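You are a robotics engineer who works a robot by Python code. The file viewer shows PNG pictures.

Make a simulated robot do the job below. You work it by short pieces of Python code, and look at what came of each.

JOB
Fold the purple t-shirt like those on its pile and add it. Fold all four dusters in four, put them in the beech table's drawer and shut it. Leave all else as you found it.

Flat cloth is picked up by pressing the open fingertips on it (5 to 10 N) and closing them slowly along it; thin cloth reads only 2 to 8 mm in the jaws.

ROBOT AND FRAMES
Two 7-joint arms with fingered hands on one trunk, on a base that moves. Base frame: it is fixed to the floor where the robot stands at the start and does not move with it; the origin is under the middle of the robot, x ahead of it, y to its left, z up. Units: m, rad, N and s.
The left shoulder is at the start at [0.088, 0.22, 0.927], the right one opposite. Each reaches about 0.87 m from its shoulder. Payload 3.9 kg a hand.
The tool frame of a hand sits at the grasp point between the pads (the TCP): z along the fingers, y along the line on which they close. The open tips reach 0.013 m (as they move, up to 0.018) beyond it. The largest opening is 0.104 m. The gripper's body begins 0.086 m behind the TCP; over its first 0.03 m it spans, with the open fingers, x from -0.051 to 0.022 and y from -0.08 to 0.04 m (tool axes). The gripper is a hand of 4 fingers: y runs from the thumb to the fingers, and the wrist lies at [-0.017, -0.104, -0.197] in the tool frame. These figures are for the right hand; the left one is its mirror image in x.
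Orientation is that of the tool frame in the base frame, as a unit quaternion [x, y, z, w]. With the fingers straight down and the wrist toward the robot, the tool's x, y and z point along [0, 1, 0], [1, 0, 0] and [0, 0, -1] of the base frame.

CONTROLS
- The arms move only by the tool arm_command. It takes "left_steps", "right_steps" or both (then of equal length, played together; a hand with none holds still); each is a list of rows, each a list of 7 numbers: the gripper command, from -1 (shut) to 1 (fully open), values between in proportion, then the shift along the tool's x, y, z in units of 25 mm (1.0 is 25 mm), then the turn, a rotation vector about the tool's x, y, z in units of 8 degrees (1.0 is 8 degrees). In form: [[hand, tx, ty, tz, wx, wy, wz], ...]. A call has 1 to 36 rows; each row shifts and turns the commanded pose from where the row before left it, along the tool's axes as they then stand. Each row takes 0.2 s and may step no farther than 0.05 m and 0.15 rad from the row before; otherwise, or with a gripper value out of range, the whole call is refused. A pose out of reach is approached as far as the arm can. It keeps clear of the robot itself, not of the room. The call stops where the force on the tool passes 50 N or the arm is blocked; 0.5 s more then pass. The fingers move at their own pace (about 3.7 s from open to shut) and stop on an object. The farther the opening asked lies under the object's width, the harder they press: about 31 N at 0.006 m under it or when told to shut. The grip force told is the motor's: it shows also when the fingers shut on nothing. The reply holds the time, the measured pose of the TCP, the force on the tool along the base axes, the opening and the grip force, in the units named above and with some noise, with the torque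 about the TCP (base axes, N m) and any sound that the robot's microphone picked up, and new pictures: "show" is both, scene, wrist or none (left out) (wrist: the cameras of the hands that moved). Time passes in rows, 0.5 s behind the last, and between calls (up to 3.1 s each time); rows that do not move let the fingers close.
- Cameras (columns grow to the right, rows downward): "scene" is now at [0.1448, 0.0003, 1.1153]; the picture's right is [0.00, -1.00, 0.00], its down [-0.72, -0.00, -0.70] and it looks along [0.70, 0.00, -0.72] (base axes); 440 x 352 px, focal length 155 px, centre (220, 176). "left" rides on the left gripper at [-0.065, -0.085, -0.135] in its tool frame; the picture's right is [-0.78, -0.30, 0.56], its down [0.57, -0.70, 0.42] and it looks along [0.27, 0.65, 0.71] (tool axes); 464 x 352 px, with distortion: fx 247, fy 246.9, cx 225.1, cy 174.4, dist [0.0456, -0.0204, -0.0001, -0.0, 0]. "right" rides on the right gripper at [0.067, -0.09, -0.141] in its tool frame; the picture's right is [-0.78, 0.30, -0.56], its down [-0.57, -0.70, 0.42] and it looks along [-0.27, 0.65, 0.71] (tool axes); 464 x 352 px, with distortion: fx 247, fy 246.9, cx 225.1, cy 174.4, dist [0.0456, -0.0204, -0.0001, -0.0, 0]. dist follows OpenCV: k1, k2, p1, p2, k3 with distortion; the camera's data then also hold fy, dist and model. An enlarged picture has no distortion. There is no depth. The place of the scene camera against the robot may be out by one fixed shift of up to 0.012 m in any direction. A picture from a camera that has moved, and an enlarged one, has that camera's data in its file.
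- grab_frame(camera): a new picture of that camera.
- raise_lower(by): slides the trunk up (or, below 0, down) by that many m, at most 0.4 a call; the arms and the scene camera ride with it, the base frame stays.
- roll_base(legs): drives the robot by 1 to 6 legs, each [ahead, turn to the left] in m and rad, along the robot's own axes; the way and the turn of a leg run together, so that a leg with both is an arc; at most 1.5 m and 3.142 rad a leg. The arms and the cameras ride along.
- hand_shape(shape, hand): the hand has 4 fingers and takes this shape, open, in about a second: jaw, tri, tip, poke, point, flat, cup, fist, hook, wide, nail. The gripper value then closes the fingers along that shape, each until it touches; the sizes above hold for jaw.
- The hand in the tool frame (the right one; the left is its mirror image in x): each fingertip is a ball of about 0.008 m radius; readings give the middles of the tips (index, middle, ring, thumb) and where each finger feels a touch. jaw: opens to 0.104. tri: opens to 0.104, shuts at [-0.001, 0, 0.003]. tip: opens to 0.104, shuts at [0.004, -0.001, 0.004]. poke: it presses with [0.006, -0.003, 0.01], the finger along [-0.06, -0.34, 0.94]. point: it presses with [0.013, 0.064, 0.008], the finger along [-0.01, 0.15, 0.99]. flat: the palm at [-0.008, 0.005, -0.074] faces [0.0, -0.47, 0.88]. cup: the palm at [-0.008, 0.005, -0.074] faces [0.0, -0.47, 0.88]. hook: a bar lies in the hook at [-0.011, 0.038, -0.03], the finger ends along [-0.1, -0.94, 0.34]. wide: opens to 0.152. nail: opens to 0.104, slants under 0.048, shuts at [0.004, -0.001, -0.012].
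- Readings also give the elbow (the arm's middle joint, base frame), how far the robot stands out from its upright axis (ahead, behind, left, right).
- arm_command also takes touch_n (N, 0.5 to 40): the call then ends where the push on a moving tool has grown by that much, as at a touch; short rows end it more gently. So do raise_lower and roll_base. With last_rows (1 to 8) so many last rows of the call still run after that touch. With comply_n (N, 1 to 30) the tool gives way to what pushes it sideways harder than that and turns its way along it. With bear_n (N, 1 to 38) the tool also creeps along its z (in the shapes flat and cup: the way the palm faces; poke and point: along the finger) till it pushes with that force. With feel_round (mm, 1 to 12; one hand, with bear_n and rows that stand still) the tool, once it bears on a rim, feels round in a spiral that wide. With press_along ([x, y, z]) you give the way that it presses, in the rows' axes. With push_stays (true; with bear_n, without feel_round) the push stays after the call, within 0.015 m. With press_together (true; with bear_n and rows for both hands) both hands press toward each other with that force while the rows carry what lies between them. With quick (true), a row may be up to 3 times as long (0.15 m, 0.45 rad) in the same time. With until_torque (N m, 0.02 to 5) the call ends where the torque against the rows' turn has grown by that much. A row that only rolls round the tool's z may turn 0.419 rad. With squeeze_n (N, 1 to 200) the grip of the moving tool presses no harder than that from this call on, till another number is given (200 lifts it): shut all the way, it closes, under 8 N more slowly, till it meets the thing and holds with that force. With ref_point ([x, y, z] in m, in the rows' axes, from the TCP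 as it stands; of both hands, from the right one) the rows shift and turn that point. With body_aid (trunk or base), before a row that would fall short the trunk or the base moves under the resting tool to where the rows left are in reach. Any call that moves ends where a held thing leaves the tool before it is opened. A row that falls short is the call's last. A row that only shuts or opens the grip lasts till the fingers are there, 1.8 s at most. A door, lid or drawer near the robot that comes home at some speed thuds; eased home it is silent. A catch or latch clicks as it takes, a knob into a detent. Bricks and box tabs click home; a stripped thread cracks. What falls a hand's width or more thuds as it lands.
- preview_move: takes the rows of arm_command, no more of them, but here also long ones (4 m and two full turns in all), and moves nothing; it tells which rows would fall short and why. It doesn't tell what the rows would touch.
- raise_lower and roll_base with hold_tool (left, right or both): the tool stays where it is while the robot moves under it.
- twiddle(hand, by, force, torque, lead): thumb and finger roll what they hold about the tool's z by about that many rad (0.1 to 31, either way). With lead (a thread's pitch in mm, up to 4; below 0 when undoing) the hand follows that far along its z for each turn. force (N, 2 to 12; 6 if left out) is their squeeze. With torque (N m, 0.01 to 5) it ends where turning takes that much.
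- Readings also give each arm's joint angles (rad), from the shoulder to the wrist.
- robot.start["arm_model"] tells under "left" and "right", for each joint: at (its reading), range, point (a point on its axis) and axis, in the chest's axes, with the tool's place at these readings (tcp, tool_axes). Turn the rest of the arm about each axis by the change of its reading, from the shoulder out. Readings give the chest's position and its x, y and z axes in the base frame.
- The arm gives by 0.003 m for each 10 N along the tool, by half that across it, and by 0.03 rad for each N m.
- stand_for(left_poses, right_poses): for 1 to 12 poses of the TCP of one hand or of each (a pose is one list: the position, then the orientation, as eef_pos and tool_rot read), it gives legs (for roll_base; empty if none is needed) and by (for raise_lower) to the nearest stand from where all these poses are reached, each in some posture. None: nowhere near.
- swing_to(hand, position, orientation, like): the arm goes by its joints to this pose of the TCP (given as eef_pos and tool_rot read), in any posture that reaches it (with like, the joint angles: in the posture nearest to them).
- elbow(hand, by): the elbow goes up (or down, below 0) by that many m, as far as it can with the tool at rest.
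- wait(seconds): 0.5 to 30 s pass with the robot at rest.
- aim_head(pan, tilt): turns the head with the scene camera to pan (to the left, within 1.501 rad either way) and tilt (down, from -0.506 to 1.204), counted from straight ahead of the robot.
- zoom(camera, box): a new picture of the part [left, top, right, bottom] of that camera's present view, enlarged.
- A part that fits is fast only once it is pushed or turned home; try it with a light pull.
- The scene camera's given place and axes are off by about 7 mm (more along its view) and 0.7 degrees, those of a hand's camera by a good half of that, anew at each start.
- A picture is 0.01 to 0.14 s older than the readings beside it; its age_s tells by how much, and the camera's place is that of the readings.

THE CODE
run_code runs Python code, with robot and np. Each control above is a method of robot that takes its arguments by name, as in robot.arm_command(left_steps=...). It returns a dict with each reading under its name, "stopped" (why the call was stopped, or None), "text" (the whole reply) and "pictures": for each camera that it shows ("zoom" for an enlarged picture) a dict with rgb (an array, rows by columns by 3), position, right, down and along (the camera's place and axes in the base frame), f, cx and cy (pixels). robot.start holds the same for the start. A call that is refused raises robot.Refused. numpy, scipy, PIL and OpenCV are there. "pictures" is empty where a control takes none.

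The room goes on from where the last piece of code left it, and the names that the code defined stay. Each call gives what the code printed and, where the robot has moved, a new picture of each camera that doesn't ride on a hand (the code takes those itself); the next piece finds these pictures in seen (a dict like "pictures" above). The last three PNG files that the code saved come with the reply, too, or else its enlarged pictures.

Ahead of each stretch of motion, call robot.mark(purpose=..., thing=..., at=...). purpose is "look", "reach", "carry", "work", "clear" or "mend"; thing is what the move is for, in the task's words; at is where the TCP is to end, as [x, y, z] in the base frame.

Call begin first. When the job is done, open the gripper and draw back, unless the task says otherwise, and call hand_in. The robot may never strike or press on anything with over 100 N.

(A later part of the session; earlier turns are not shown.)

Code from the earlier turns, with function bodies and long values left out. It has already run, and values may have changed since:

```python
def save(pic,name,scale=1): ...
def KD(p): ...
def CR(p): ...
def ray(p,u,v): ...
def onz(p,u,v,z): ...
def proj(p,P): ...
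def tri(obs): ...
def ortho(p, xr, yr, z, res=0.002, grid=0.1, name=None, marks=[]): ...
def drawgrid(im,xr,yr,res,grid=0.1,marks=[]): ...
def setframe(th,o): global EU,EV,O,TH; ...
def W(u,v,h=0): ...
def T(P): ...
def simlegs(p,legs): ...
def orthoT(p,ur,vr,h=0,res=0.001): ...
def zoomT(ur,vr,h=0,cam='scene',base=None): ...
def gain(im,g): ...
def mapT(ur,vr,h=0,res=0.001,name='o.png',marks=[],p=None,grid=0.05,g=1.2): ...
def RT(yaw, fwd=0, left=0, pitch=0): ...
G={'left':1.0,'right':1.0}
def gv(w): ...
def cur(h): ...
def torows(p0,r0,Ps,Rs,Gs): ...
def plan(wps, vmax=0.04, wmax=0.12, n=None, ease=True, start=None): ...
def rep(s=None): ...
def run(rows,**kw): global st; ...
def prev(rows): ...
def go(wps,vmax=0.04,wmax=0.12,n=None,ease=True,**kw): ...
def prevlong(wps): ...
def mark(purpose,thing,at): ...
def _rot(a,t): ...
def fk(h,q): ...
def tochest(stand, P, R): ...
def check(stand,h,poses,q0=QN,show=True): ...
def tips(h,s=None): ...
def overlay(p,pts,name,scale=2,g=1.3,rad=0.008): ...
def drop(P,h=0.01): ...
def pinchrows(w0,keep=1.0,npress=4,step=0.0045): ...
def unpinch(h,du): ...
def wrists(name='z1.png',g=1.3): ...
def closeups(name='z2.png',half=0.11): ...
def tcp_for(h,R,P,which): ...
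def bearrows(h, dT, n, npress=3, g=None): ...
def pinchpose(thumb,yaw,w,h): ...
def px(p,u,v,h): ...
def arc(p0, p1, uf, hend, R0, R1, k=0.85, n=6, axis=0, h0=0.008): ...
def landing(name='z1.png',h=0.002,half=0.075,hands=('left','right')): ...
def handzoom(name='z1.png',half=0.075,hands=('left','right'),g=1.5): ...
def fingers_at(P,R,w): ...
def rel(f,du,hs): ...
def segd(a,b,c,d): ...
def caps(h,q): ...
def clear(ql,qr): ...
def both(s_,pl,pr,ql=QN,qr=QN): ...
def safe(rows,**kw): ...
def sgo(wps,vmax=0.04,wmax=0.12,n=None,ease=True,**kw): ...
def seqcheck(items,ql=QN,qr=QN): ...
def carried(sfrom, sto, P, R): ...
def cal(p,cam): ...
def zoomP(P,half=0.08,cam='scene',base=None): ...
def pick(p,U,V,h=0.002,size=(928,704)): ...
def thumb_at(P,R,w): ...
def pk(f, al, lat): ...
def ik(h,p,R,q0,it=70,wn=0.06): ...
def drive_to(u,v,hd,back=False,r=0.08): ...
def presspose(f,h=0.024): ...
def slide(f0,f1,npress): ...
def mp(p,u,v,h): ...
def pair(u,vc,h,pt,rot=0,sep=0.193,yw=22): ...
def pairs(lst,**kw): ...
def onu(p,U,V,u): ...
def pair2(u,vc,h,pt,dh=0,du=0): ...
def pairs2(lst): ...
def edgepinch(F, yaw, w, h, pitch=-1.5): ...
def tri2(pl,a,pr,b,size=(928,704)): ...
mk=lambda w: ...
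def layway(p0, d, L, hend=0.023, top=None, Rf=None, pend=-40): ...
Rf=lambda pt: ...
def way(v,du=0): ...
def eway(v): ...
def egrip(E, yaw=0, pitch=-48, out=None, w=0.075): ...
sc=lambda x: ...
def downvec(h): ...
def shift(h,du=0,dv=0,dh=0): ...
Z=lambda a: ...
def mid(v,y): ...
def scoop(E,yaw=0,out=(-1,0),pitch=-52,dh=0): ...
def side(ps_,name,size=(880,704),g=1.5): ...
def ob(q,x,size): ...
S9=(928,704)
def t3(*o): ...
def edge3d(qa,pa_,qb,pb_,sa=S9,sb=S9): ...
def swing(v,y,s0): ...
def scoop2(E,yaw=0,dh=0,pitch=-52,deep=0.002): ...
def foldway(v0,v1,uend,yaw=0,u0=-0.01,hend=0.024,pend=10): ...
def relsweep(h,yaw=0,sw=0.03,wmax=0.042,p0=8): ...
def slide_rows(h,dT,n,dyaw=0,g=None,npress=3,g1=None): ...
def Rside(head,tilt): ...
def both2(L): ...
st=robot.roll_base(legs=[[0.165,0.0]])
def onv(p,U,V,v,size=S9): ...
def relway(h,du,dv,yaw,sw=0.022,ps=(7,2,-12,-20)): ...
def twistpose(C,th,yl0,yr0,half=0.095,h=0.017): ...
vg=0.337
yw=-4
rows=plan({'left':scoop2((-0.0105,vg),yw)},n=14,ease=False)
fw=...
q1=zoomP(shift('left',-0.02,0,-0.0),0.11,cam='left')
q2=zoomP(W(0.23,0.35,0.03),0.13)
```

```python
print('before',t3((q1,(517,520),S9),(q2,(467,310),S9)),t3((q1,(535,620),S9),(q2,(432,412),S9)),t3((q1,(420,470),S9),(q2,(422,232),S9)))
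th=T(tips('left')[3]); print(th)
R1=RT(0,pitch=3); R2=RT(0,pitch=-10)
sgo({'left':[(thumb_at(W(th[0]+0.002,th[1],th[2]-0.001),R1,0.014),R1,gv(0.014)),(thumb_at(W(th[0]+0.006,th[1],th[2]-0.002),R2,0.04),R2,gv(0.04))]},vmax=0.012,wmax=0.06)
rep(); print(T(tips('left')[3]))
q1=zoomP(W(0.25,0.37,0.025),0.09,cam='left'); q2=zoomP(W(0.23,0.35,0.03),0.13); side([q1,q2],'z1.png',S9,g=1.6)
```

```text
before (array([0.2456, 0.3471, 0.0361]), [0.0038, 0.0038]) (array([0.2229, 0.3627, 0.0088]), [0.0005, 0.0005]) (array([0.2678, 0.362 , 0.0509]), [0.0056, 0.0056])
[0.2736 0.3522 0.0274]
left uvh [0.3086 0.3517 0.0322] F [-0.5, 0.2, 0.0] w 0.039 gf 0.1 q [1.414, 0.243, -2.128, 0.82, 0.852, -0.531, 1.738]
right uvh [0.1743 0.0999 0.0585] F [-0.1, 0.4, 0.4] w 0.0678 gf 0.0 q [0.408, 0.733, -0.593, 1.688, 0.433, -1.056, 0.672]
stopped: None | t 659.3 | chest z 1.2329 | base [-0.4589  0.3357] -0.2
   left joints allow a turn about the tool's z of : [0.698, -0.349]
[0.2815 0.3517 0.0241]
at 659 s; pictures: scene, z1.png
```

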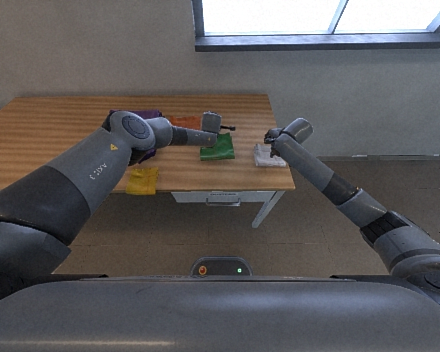

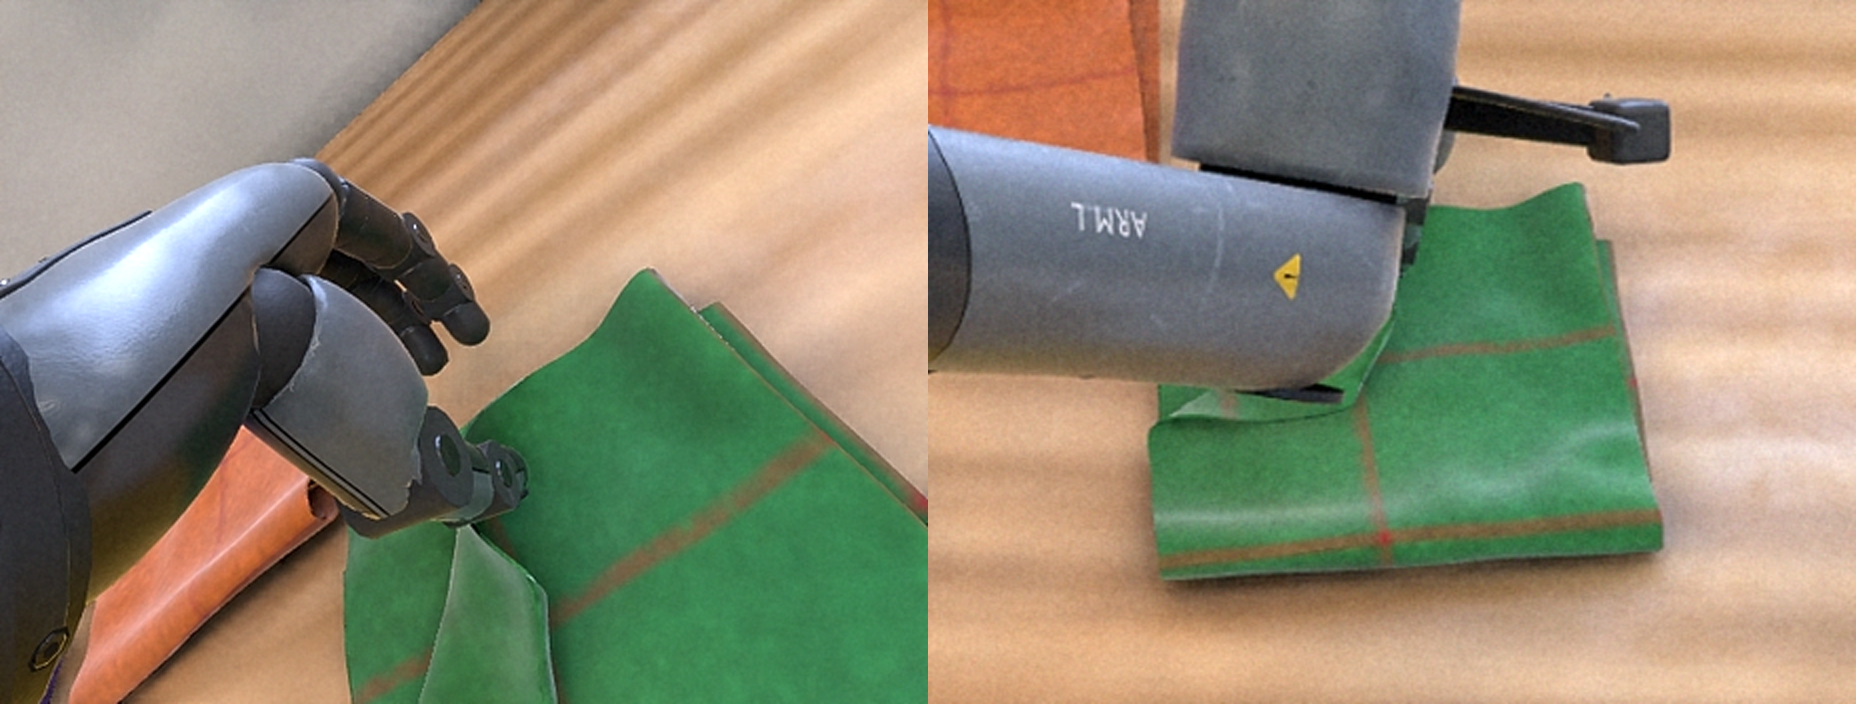

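```python
def thw(u,v,h,yaw,pitch,w): 
    R=RT(yaw,pitch=pitch); return (thumb_at(W(u,v,h),R,w),R,gv(w))
wl=[thw(0.270,0.358,0.027,0,-15,0.04),thw(0.267,0.385,0.028,0,-19,0.04),thw(0.275,0.415,0.029,0,-22,0.04),thw(0.292,0.44,0.033,0,-24,0.04),thw(0.295,0.45,0.06,0,-24,0.045)]
mark('mend','green duster',wl[-1][0])
sgo({'left':wl},vmax=0.01,wmax=0.06)
rep(); print(T(tips('left')[3]))
q1=zoomP(W(0.26,0.38,0.015),0.09,cam='left'); q2=zoomP(W(0.23,0.35,0.03),0.13); side([q1,q2],'z1.png',S9,g=1.6)
```

```text
left uvh [0.3228 0.4509 0.0741] F [-0.1, 0.0, 0.0] w 0.0445 gf 0.0 q [1.389, 0.606, -2.08, 1.107, 0.113, -0.574, 2.243]
right uvh [0.1742 0.1    0.0585] F [-0.2, 0.3, 0.4] w 0.0678 gf 0.0 q [0.408, 0.733, -0.593, 1.688, 0.433, -1.058, 0.672]
stopped: None | t 662.9 | chest z 1.2326 | base [-0.4589  0.3357] -0.2
   left joints allow a turn about the tool's z of : [1.222, -1.222]
[0.295  0.4511 0.0589]
at 663 s; pictures: scene, z1.png
```

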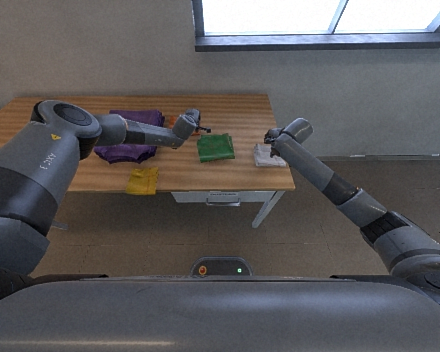

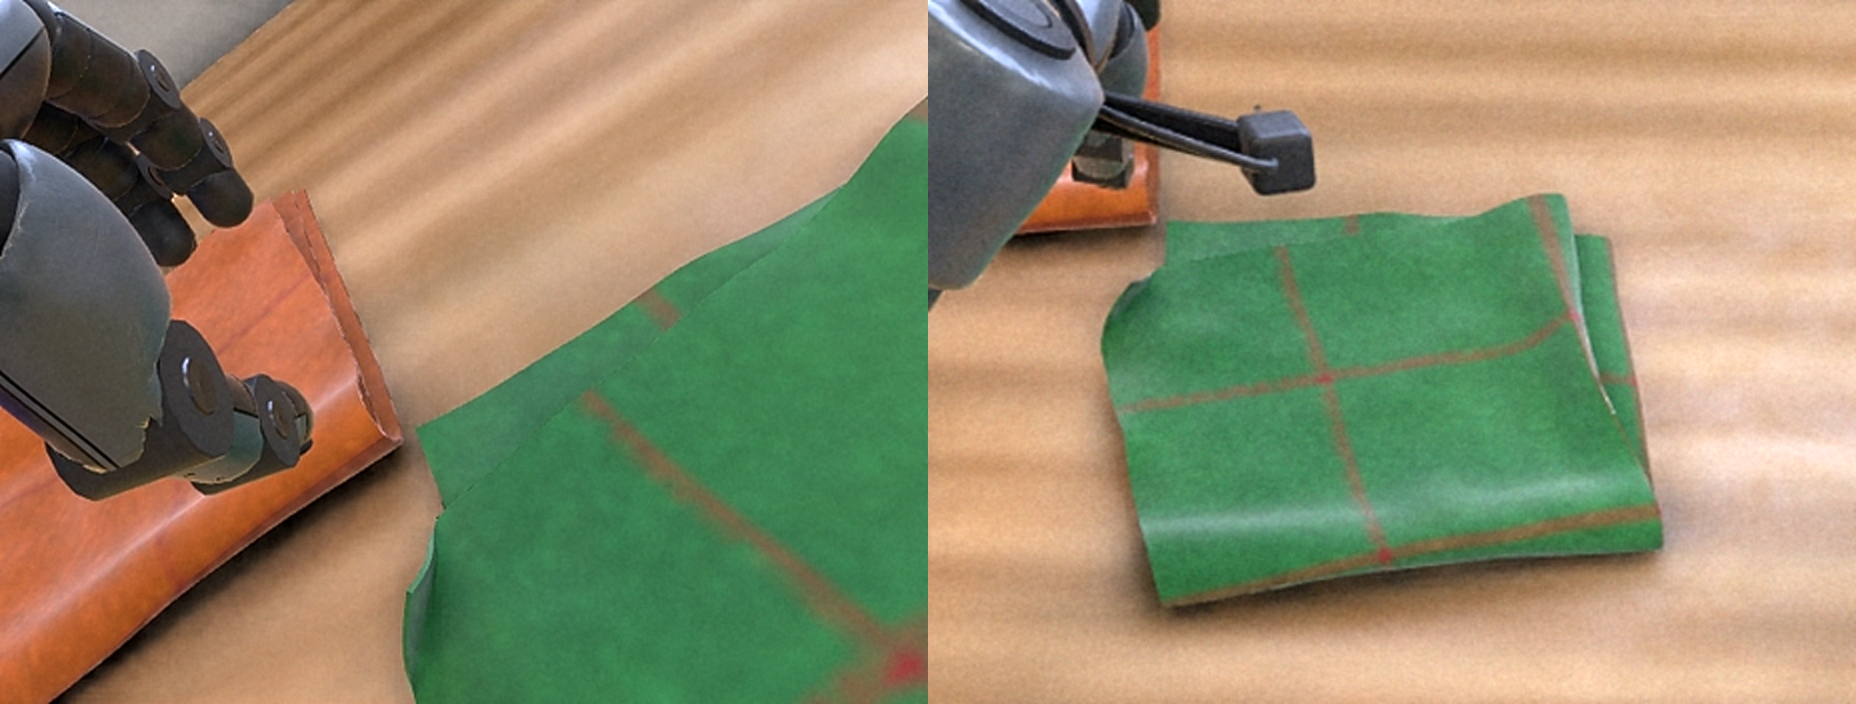

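```python
pm=mapT((0.08,0.40),(0.2,0.55),0.012,0.0004,'m.png')
q3=zoomP(W(0.28,0.445,0.02),0.04); q4=zoomP(W(0.275,0.44,0.015),0.04,cam='left'); side([q3,q4],'z1.png',S9,g=1.8)
try:
    q5=zoomP(W(0.26,0.28,0.02),0.08,cam='right'); side([q5],'z2.png',S9)
except Exception as e: print(e)
```

```text
at 663 s; pictures: m.png, z1.png, z2.png
```

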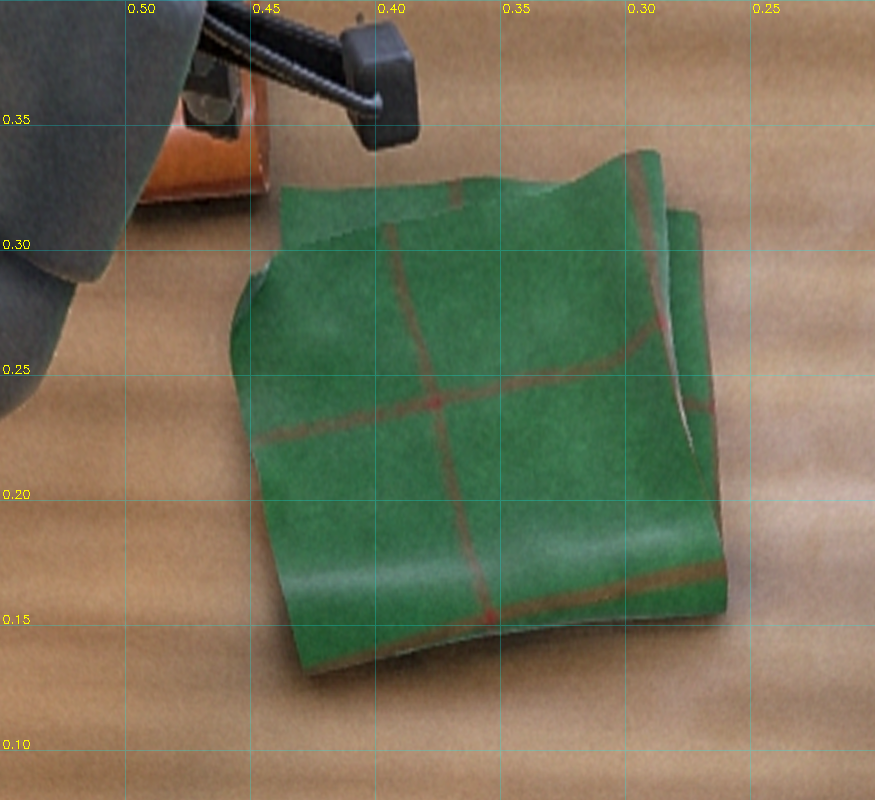

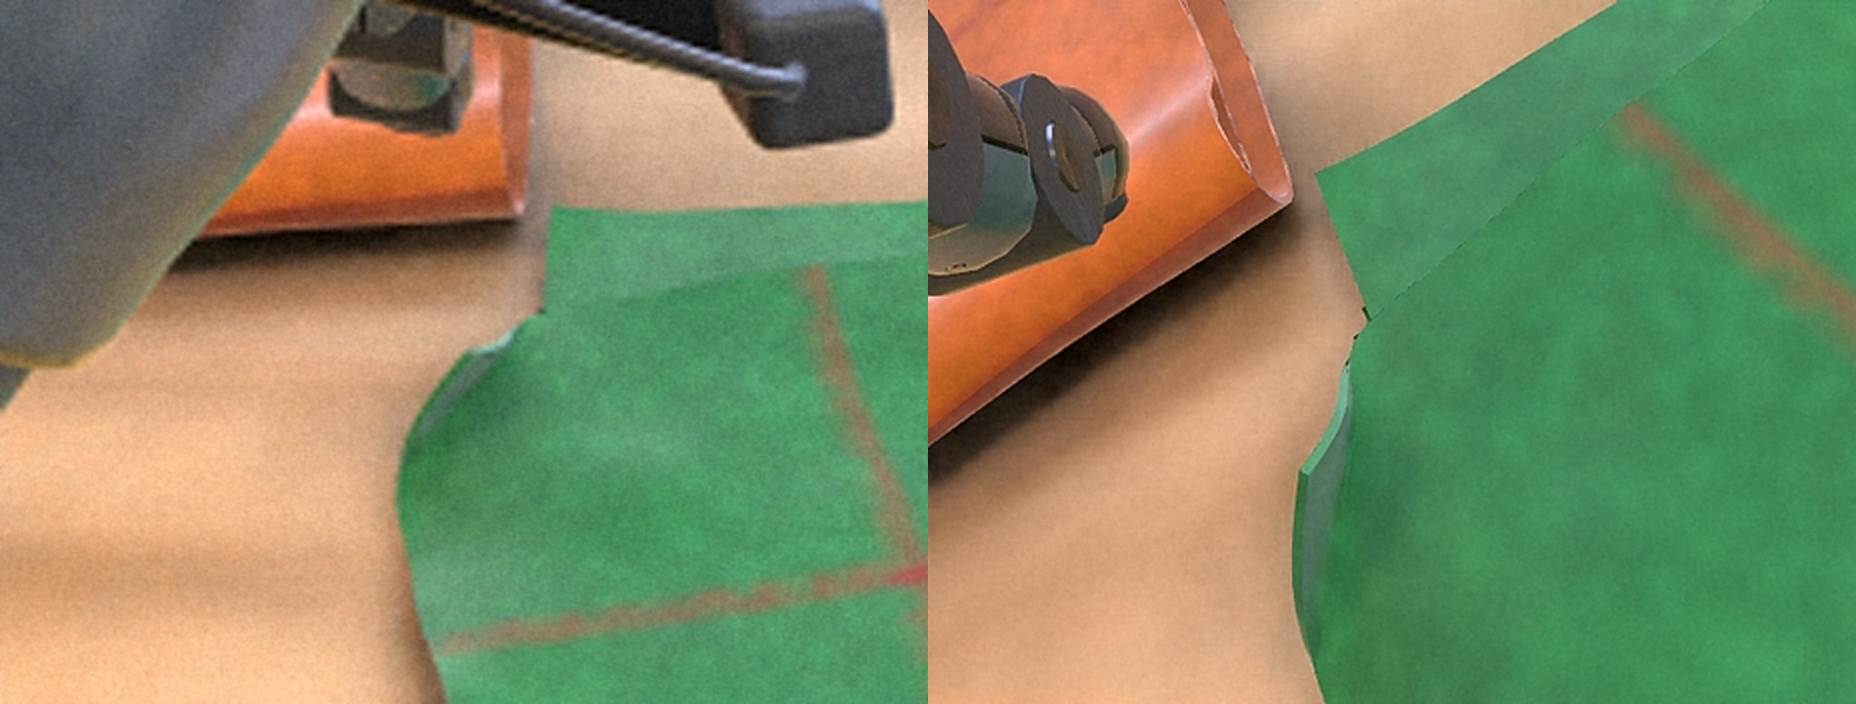

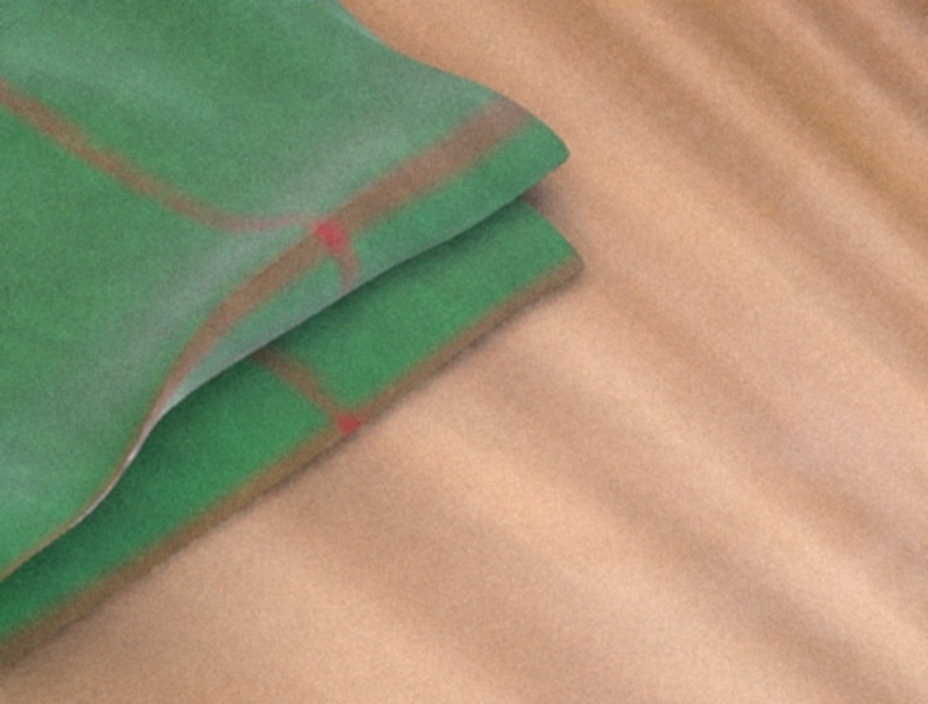

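```python
wl=[thw(0.277,0.41,0.045,0,-22,0.045),thw(0.272,0.388,0.028,0,-22,0.045),thw(0.272,0.386,0.018,0,-22,0.045)]
mark('mend','green duster',wl[-1][0])
ok=sgo({'left':wl},vmax=0.015,wmax=0.06)
if ok: sgo({'left':[thw(0.280,0.363,0.018,0,-22,0.045)]},n=5)
rep(); print(T(tips('left')[3]))
q1=zoomP(W(0.27,0.36,0.015),0.09,cam='left'); q2=zoomP(W(0.23,0.35,0.03),0.13); side([q1,q2],'z1.png',S9,g=1.6)
q5=zoomP(W(0.26,0.28,0.02),0.08,cam='right'); side([q5],'z2.png',S9)
```

```text
left uvh [0.3074 0.3631 0.0307] F [-0.2, 0.0, 0.2] w 0.0445 gf 0.0 q [1.344, 0.337, -2.103, 0.918, 0.281, -0.62, 2.178]
right uvh [0.1741 0.0999 0.0585] F [-0.2, 0.1, 0.5] w 0.0678 gf 0.0 q [0.408, 0.733, -0.593, 1.688, 0.433, -1.056, 0.672]
stopped: None | t 666.1 | chest z 1.2328 | base [-0.4589  0.3357] -0.2
   left joints allow a turn about the tool's z of : [1.047, -0.698]
[0.279  0.3633 0.0166]
at 666 s; pictures: scene, z1.png, z2.png
```

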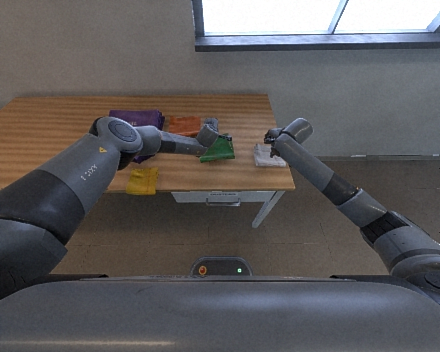

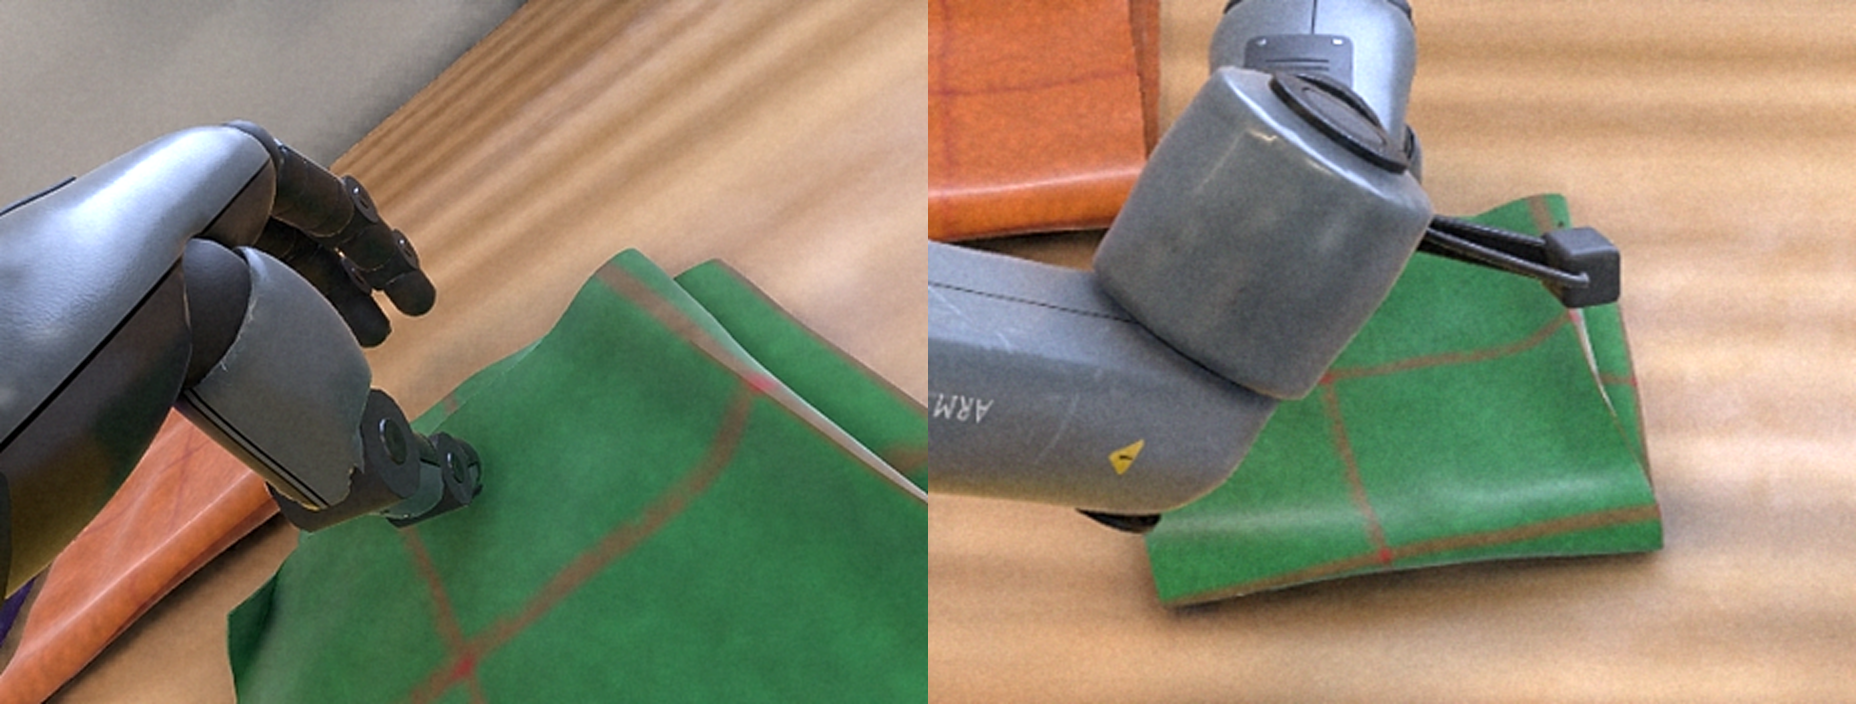

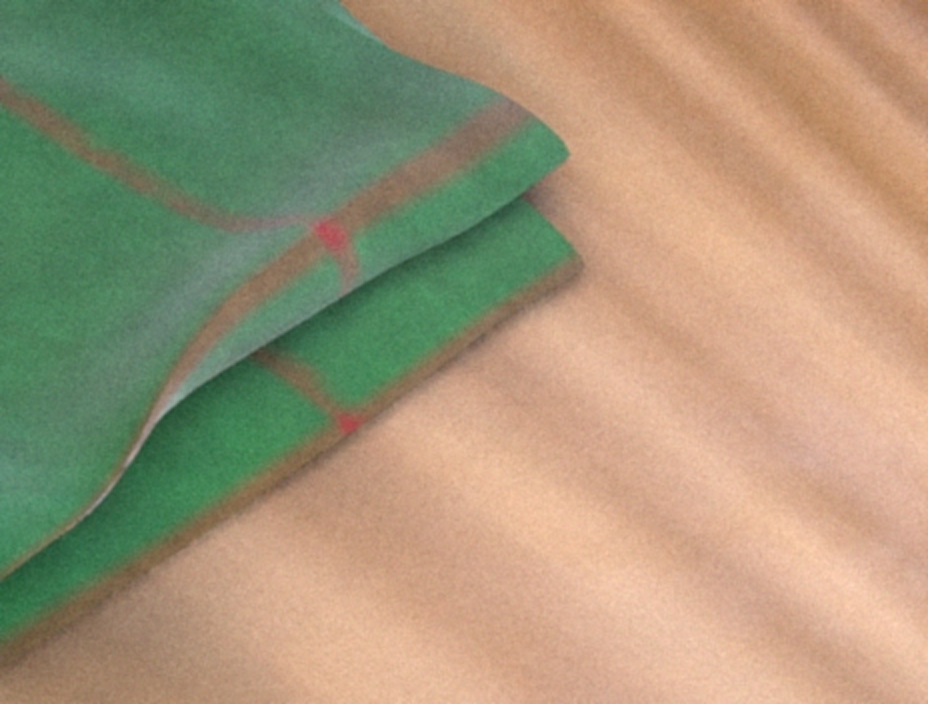

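```python
ok=sgo({'left':[thw(0.279,0.363,0.0138,0,-22,0.045)]},n=2,ease=False)
print(T(tips('left')[3]),st['left_wrist_force'])
if ok: sgo({'left':[thw(0.284,0.341,0.0138,0,-22,0.045)]},n=5)
rep(); print(T(tips('left')[3]))
q1=zoomP(W(0.27,0.35,0.015),0.1,cam='left'); q2=zoomP(W(0.23,0.35,0.03),0.13); side([q1,q2],'z1.png',S9,g=1.6)
q5=zoomP(W(0.26,0.28,0.02),0.08,cam='right'); side([q5],'z2.png',S9)
```

```text
[0.278  0.3634 0.0138] [-0.2, 0.2, 0.5]
left uvh [0.3115 0.3411 0.0265] F [-0.4, 0.6, 2.4] w 0.0442 gf 0.0 q [1.318, 0.246, -2.094, 0.801, 0.323, -0.607, 2.136]
right uvh [0.1739 0.1    0.0587] F [-0.1, 0.0, 0.4] w 0.0678 gf 0.0 q [0.408, 0.733, -0.593, 1.688, 0.433, -1.056, 0.672]
stopped: None | t 668.3 | chest z 1.2329 | base [-0.4589  0.3357] -0.2
   left joints allow a turn about the tool's z of : [0.873, -0.524]
[0.2832 0.3413 0.0122]
at 668 s; pictures: scene, z1.png, z2.png
```

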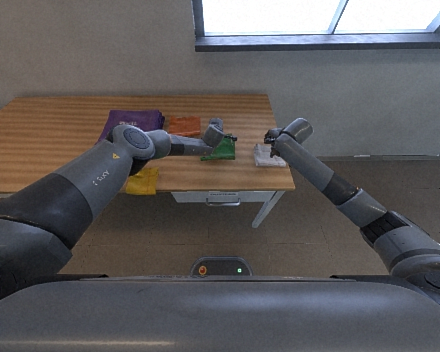

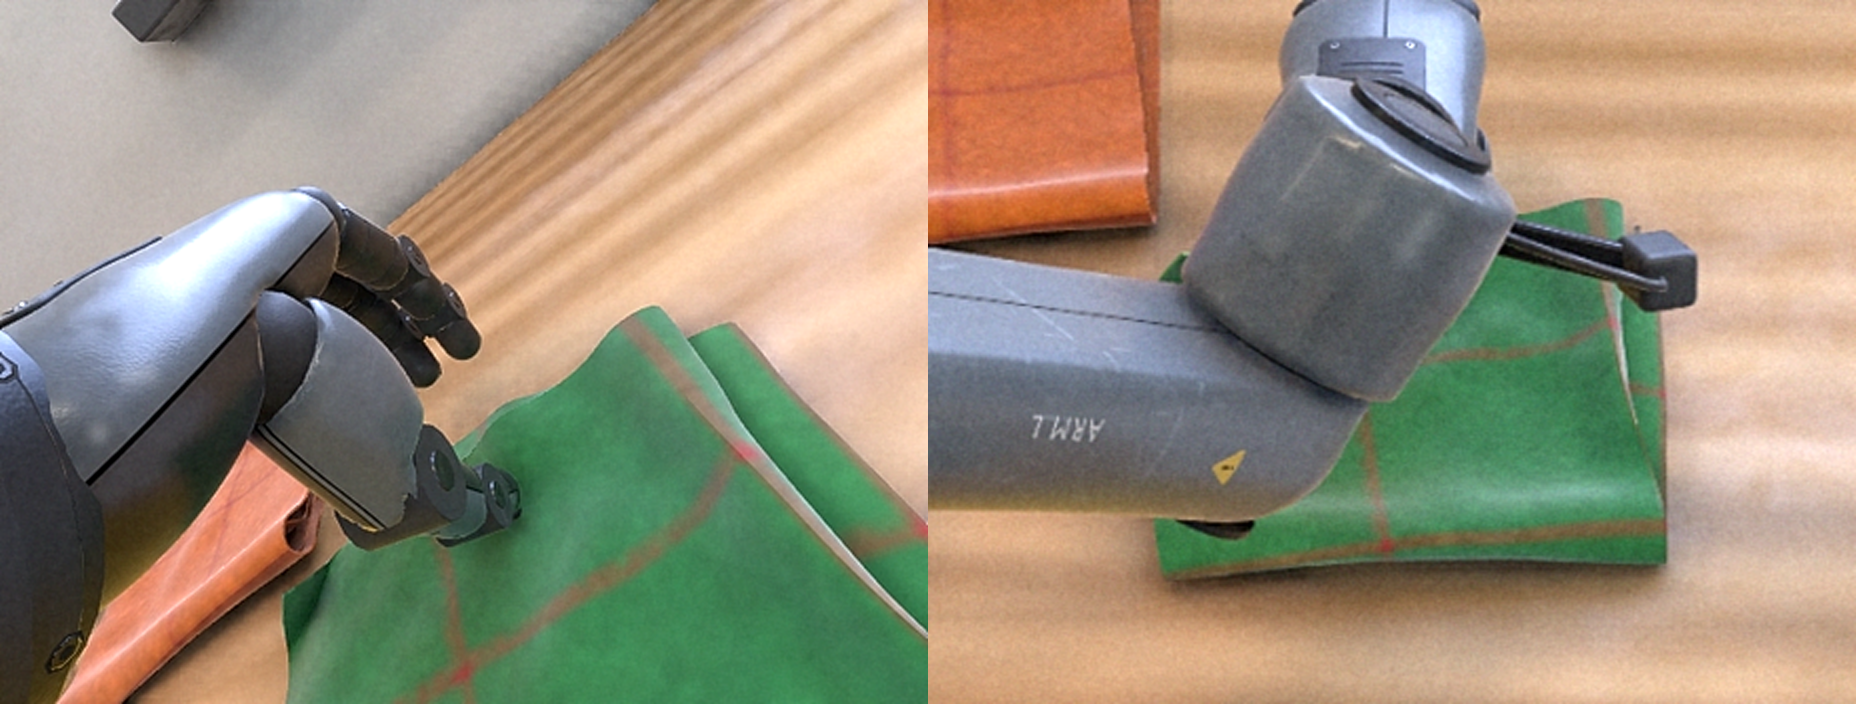

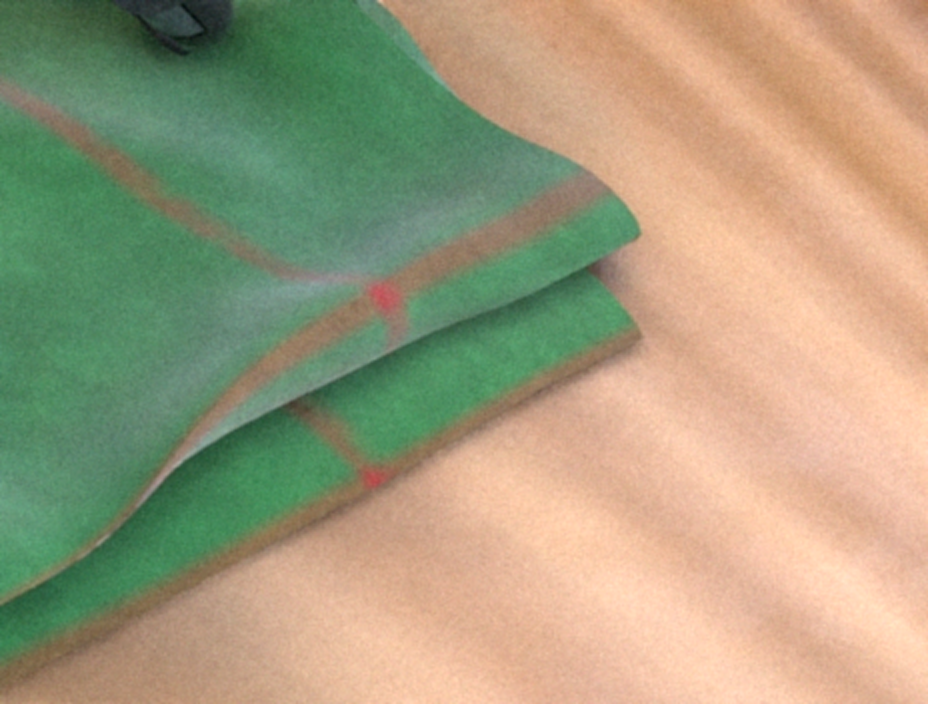

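```python
print(prev(plan({'left':[(shift('left',0,0,0.04),None,None),(W(0.345,0.50,0.07),RT(0,pitch=-12),gv(0.02)),(W(0.362,0.535,0.05),RT(0,pitch=-9),gv(0.015)),(W(0.362,0.535,0.014),RT(0,pitch=-9),gv(0.015))]})).split('left fingertips')[0])
qw=zoomP(W(0.18,0.085,0.01),0.1,cam='right'); qw2=zoomP(W(0.18,0.085,0.01),0.12); side([qw,qw2],'z1.png',S9,g=1.2)
```

```text
left hand would fall short: row 10 (row 10: the arm is stretched; short by 0.013 m and 0.0 rad; the last pose is in reach with the trunk moved by -0.05 m; with body_aid the robot looks for a place from which the rows are in reach)
at 668 s; pictures: scene, z1.png
```

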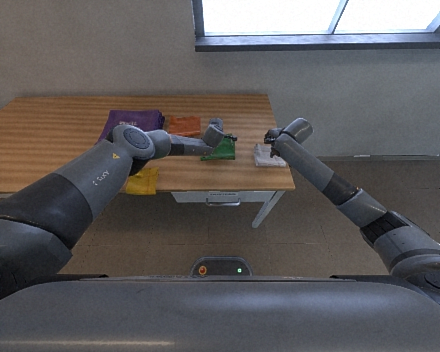

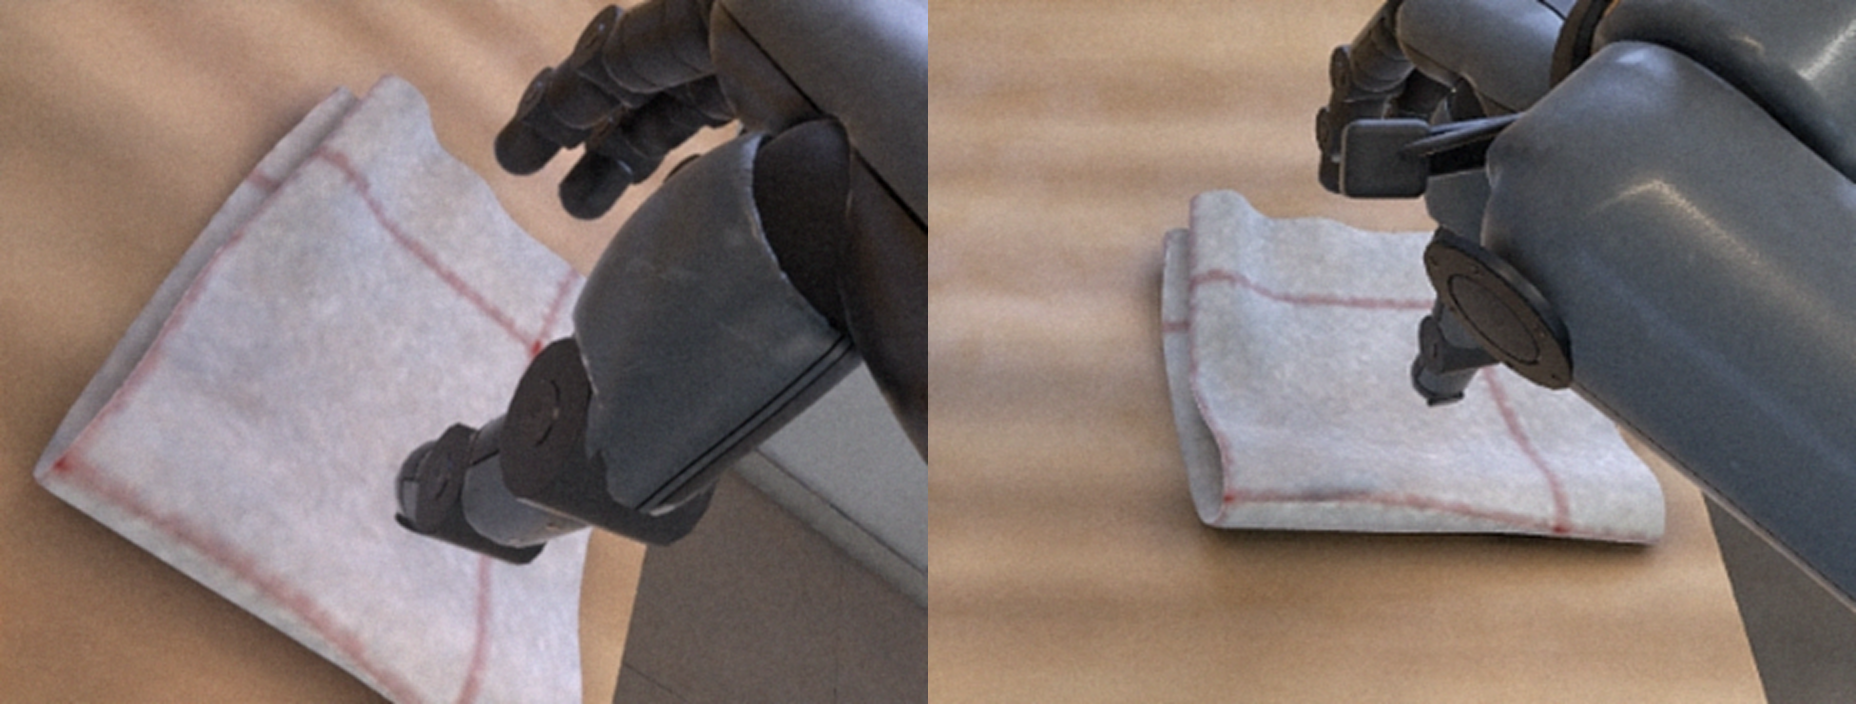

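```python
Rr=RT(0,pitch=-1.5)
mark('reach','white duster',W(0.177,0.088,0.02))
ok=sgo({'left':[(shift('left',0,0.003,0.035),None,None),thw(0.33,0.48,0.07,0,-20,0.025),thw(0.354,0.535,0.055,0,-20,0.02)],
        'right':[(W(0.175,0.095,0.05),Rr,gv(0.055)),(W(0.177,0.089,0.035),Rr,gv(0.044)),(W(0.177,0.088,0.021),Rr,gv(0.04))]},vmax=0.025)
pm=mapT((0.05,0.55),(0.0,0.7),0.012,0.0007,'m0.png')
if ok:
    mark('carry','white duster',W(0.037,0.086,0.015))
    safe({'right':slide_rows('right',(-0.138,-0.002),12,npress=4)},bear_n=4)
rep()
pm=mapT((-0.1,0.55),(-0.05,0.8),0.012,0.0008,'m.png')
q1=zoomP(W(0.0,0.085,0.01),0.1,cam='right'); q2=zoomP(W(0.23,0.35,0.02),0.13); side([q1,q2],'z1.png',S9,g=1.2)
```

```text
left uvh [0.3707 0.5347 0.0638] F [-0.5, -0.1, 0.2] w 0.0198 gf 0.1 q [1.292, 0.545, -2.079, 0.7, 0.248, -0.223, 2.089]
right uvh [0.04   0.0871 0.015 ] F [1.1, -0.3, 4.0] w 0.0406 gf 0.1 q [-0.045, 0.822, -0.525, 2.047, 0.19, -1.016, 0.822]
stopped: None | t 675.1 | chest z 1.2324 | base [-0.4589  0.3357] -0.2
   right joints allow a turn about the tool's z of : [1.92, -4.014]
at 675 s; pictures: scene, m0.png, m.png, z1.png
```

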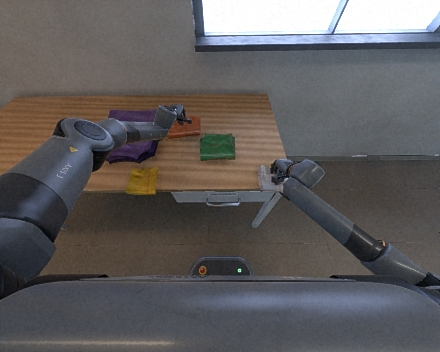

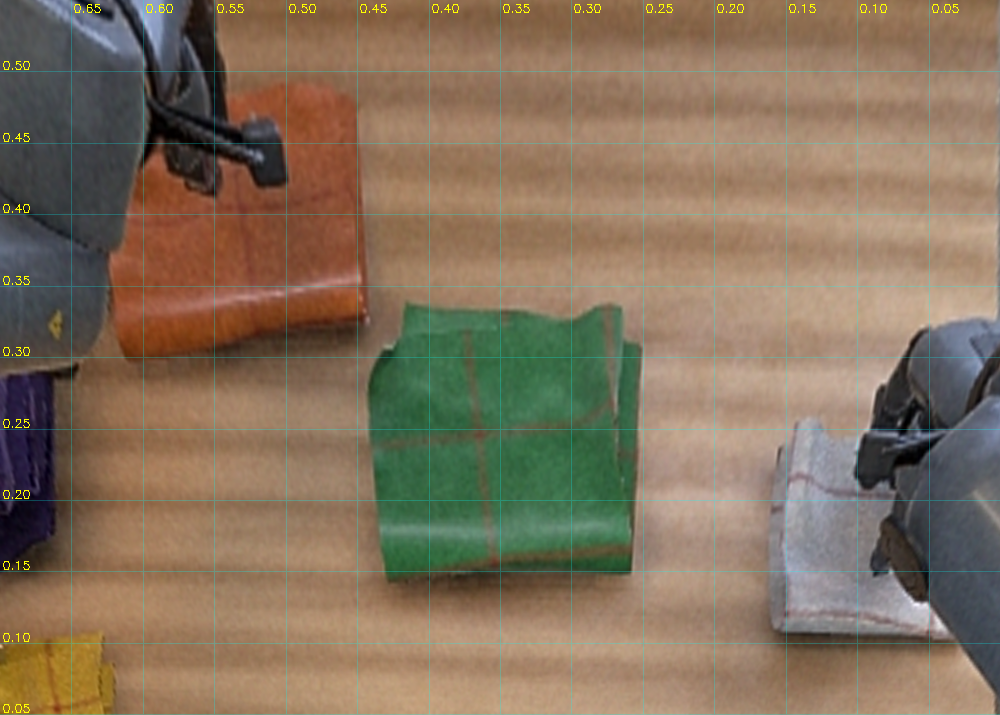

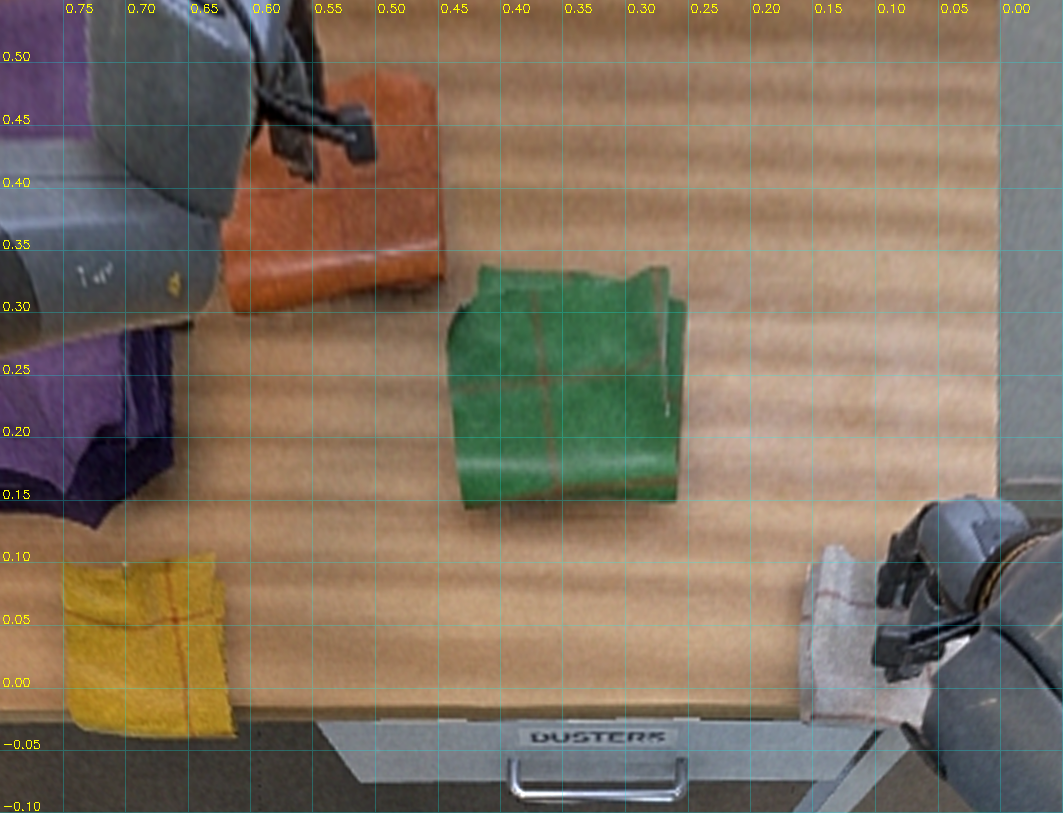

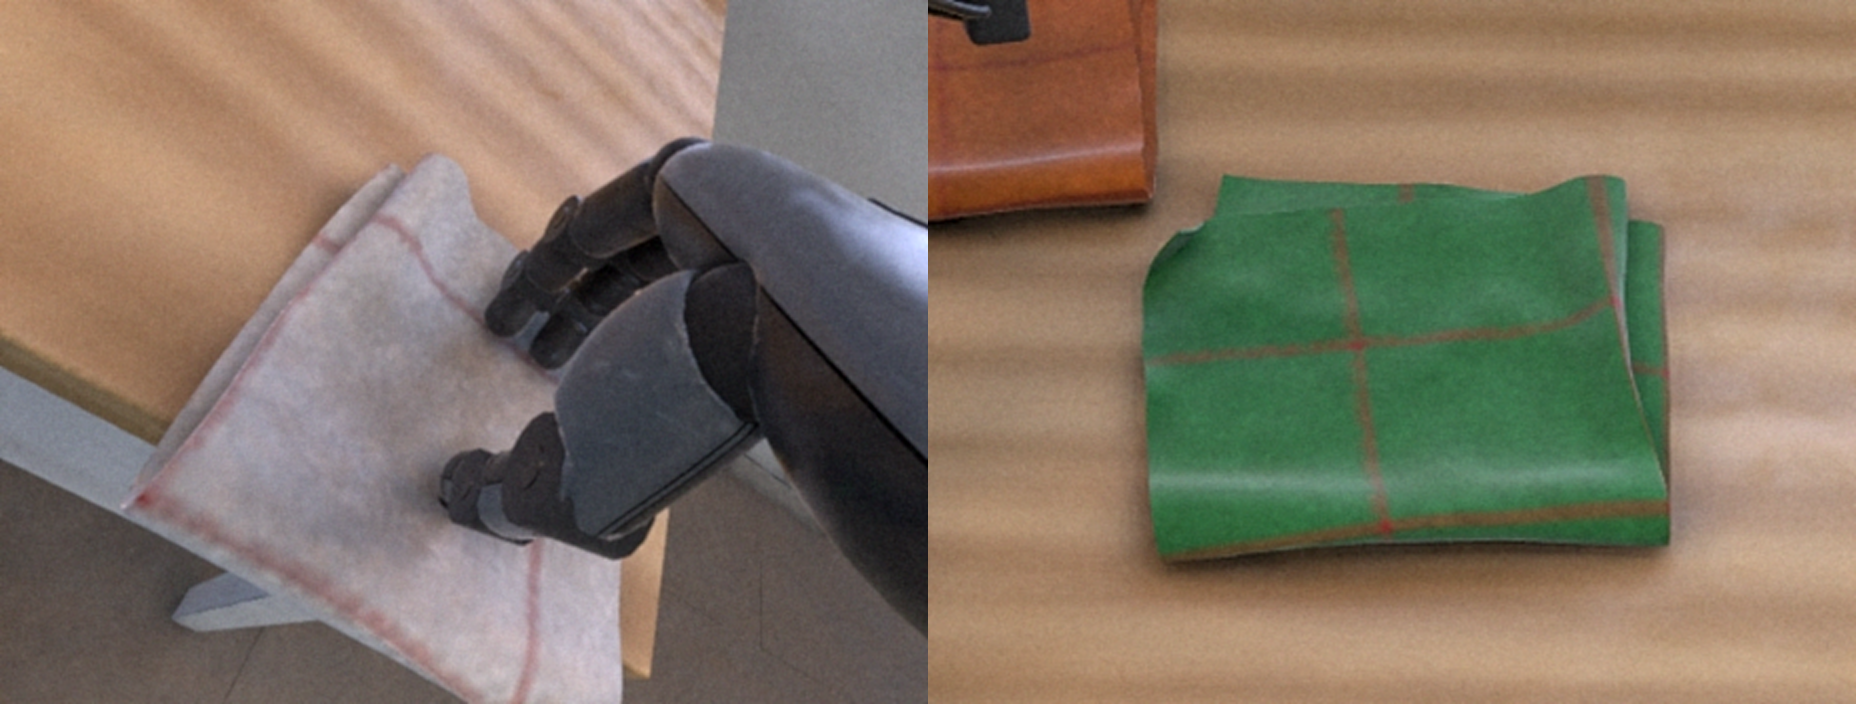

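```python
safe({'right':bearrows('right',(-0.014,0),3,npress=1)},bear_n=4)
Rr=RT(10,pitch=-1.5)
app={'right':[(shift('right',0,0,0.04),None,None),(W(0.13,0.22,0.075),RT(8,pitch=-2),gv(0.04)),(W(0.218,0.342,0.052),Rr,gv(0.04)),(W(0.222,0.348,0.022),Rr,gv(0.04))],
     'left':[thw(0.354,0.535,0.055,0,-20,0.02),thw(0.356,0.535,0.052,0,-20,0.02),thw(0.358,0.535,0.04,0,-20,0.02),thw(0.358,0.535,0.019,0,-20,0.02)]}
pull={'left':[thw(0.28,0.518,0.019,-4,-10,0.02),thw(0.19,0.495,0.019,-8,-3,0.02),thw(0.09,0.47,0.019,-9,-2,0.02),thw(0.008,0.46,0.019,-9,-2,0.02)],
      'right':[(W(0.19,0.328,0.022),Rr,None),(W(0.145,0.303,0.022),Rr,None),(W(0.085,0.277,0.022),Rr,None),(W(0.036,0.268,0.022),Rr,None)]}
allw={h:app[h]+pull[h] for h in app}
rows=plan(allw,vmax=0.04); print(len(rows['left']),prev(rows).split('left fingertips')[0])
rep()
```

```text
22 every row is in reach

left uvh [0.3707 0.5345 0.0638] F [-0.5, -0.2, 0.3] w 0.0198 gf 0.1 q [1.292, 0.545, -2.079, 0.7, 0.248, -0.223, 2.089]
right uvh [0.0265 0.0875 0.015 ] F [1.0, -0.7, 4.1] w 0.0397 gf 0.0 q [-0.087, 0.831, -0.518, 2.084, 0.169, -1.018, 0.831]
stopped: None | t 676.3 | chest z 1.2324 | base [-0.4589  0.3357] -0.2
   right joints allow a turn about the tool's z of : [1.92, -4.014]
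at 676 s; pictures: scene
```

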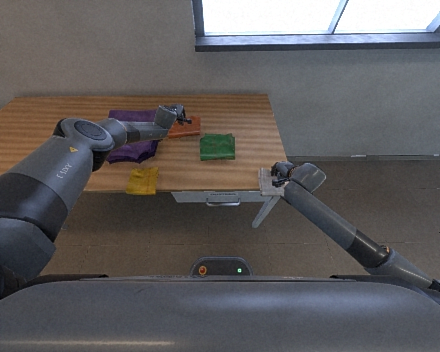

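```python
mark('reach','green duster',app['right'][-1][0])
ok=sgo(app,vmax=0.03)
if ok:
    pull['left'][-1]=thw(0.018,0.46,0.019,-9,-2,0.02); pull['right'][-1]=(W(0.044,0.268,0.022),Rr,None)
    start={h:(app[h][-1][0],app[h][-1][1],G[h]) for h in app}
    rows=plan(pull,n=24,start=start)
    for h in rows: rows[h]=[[G[h],0,0,0,0,0,0]]*4+rows[h]
    mark('carry','green and orange dusters',pull['right'][-1][0])
    safe(rows,bear_n=4)
rep(); print(T(tips('left')[3]),T(tips('right')[3]))
pm=mapT((-0.1,0.4),(-0.05,0.8),0.012,0.0008,'m.png')
wrists('z1.png')
```

```text
left uvh [0.3737 0.535  0.0248] F [-0.4, 0.0, 0.4] w 0.0198 gf 0.2 q [1.124, 0.309, -2.047, 0.246, 0.304, -0.054, 2.012]
right uvh [0.2225 0.3467 0.016 ] F [0.1, -0.1, 1.9] w 0.04 gf 0.2 q [0.77, 0.183, -0.871, 1.101, 0.23, -0.983, 0.824]
stopped: None | t 681.4 | chest z 1.2307 | base [-0.4589  0.3357] -0.2
   left joints allow a turn about the tool's z of : [0.0, -0.349]
   left hand out of reach, approached as far as the arm can : row 3 (row 3: the arm is stretched; short by 0.0 m and 0.0 rad)
   right joints allow a turn about the tool's z of : [0.873, -1.047]
[0.357  0.5353 0.0157] [0.1941 0.3419 0.0125]
at 681 s; pictures: scene, m.png, z1.png
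```

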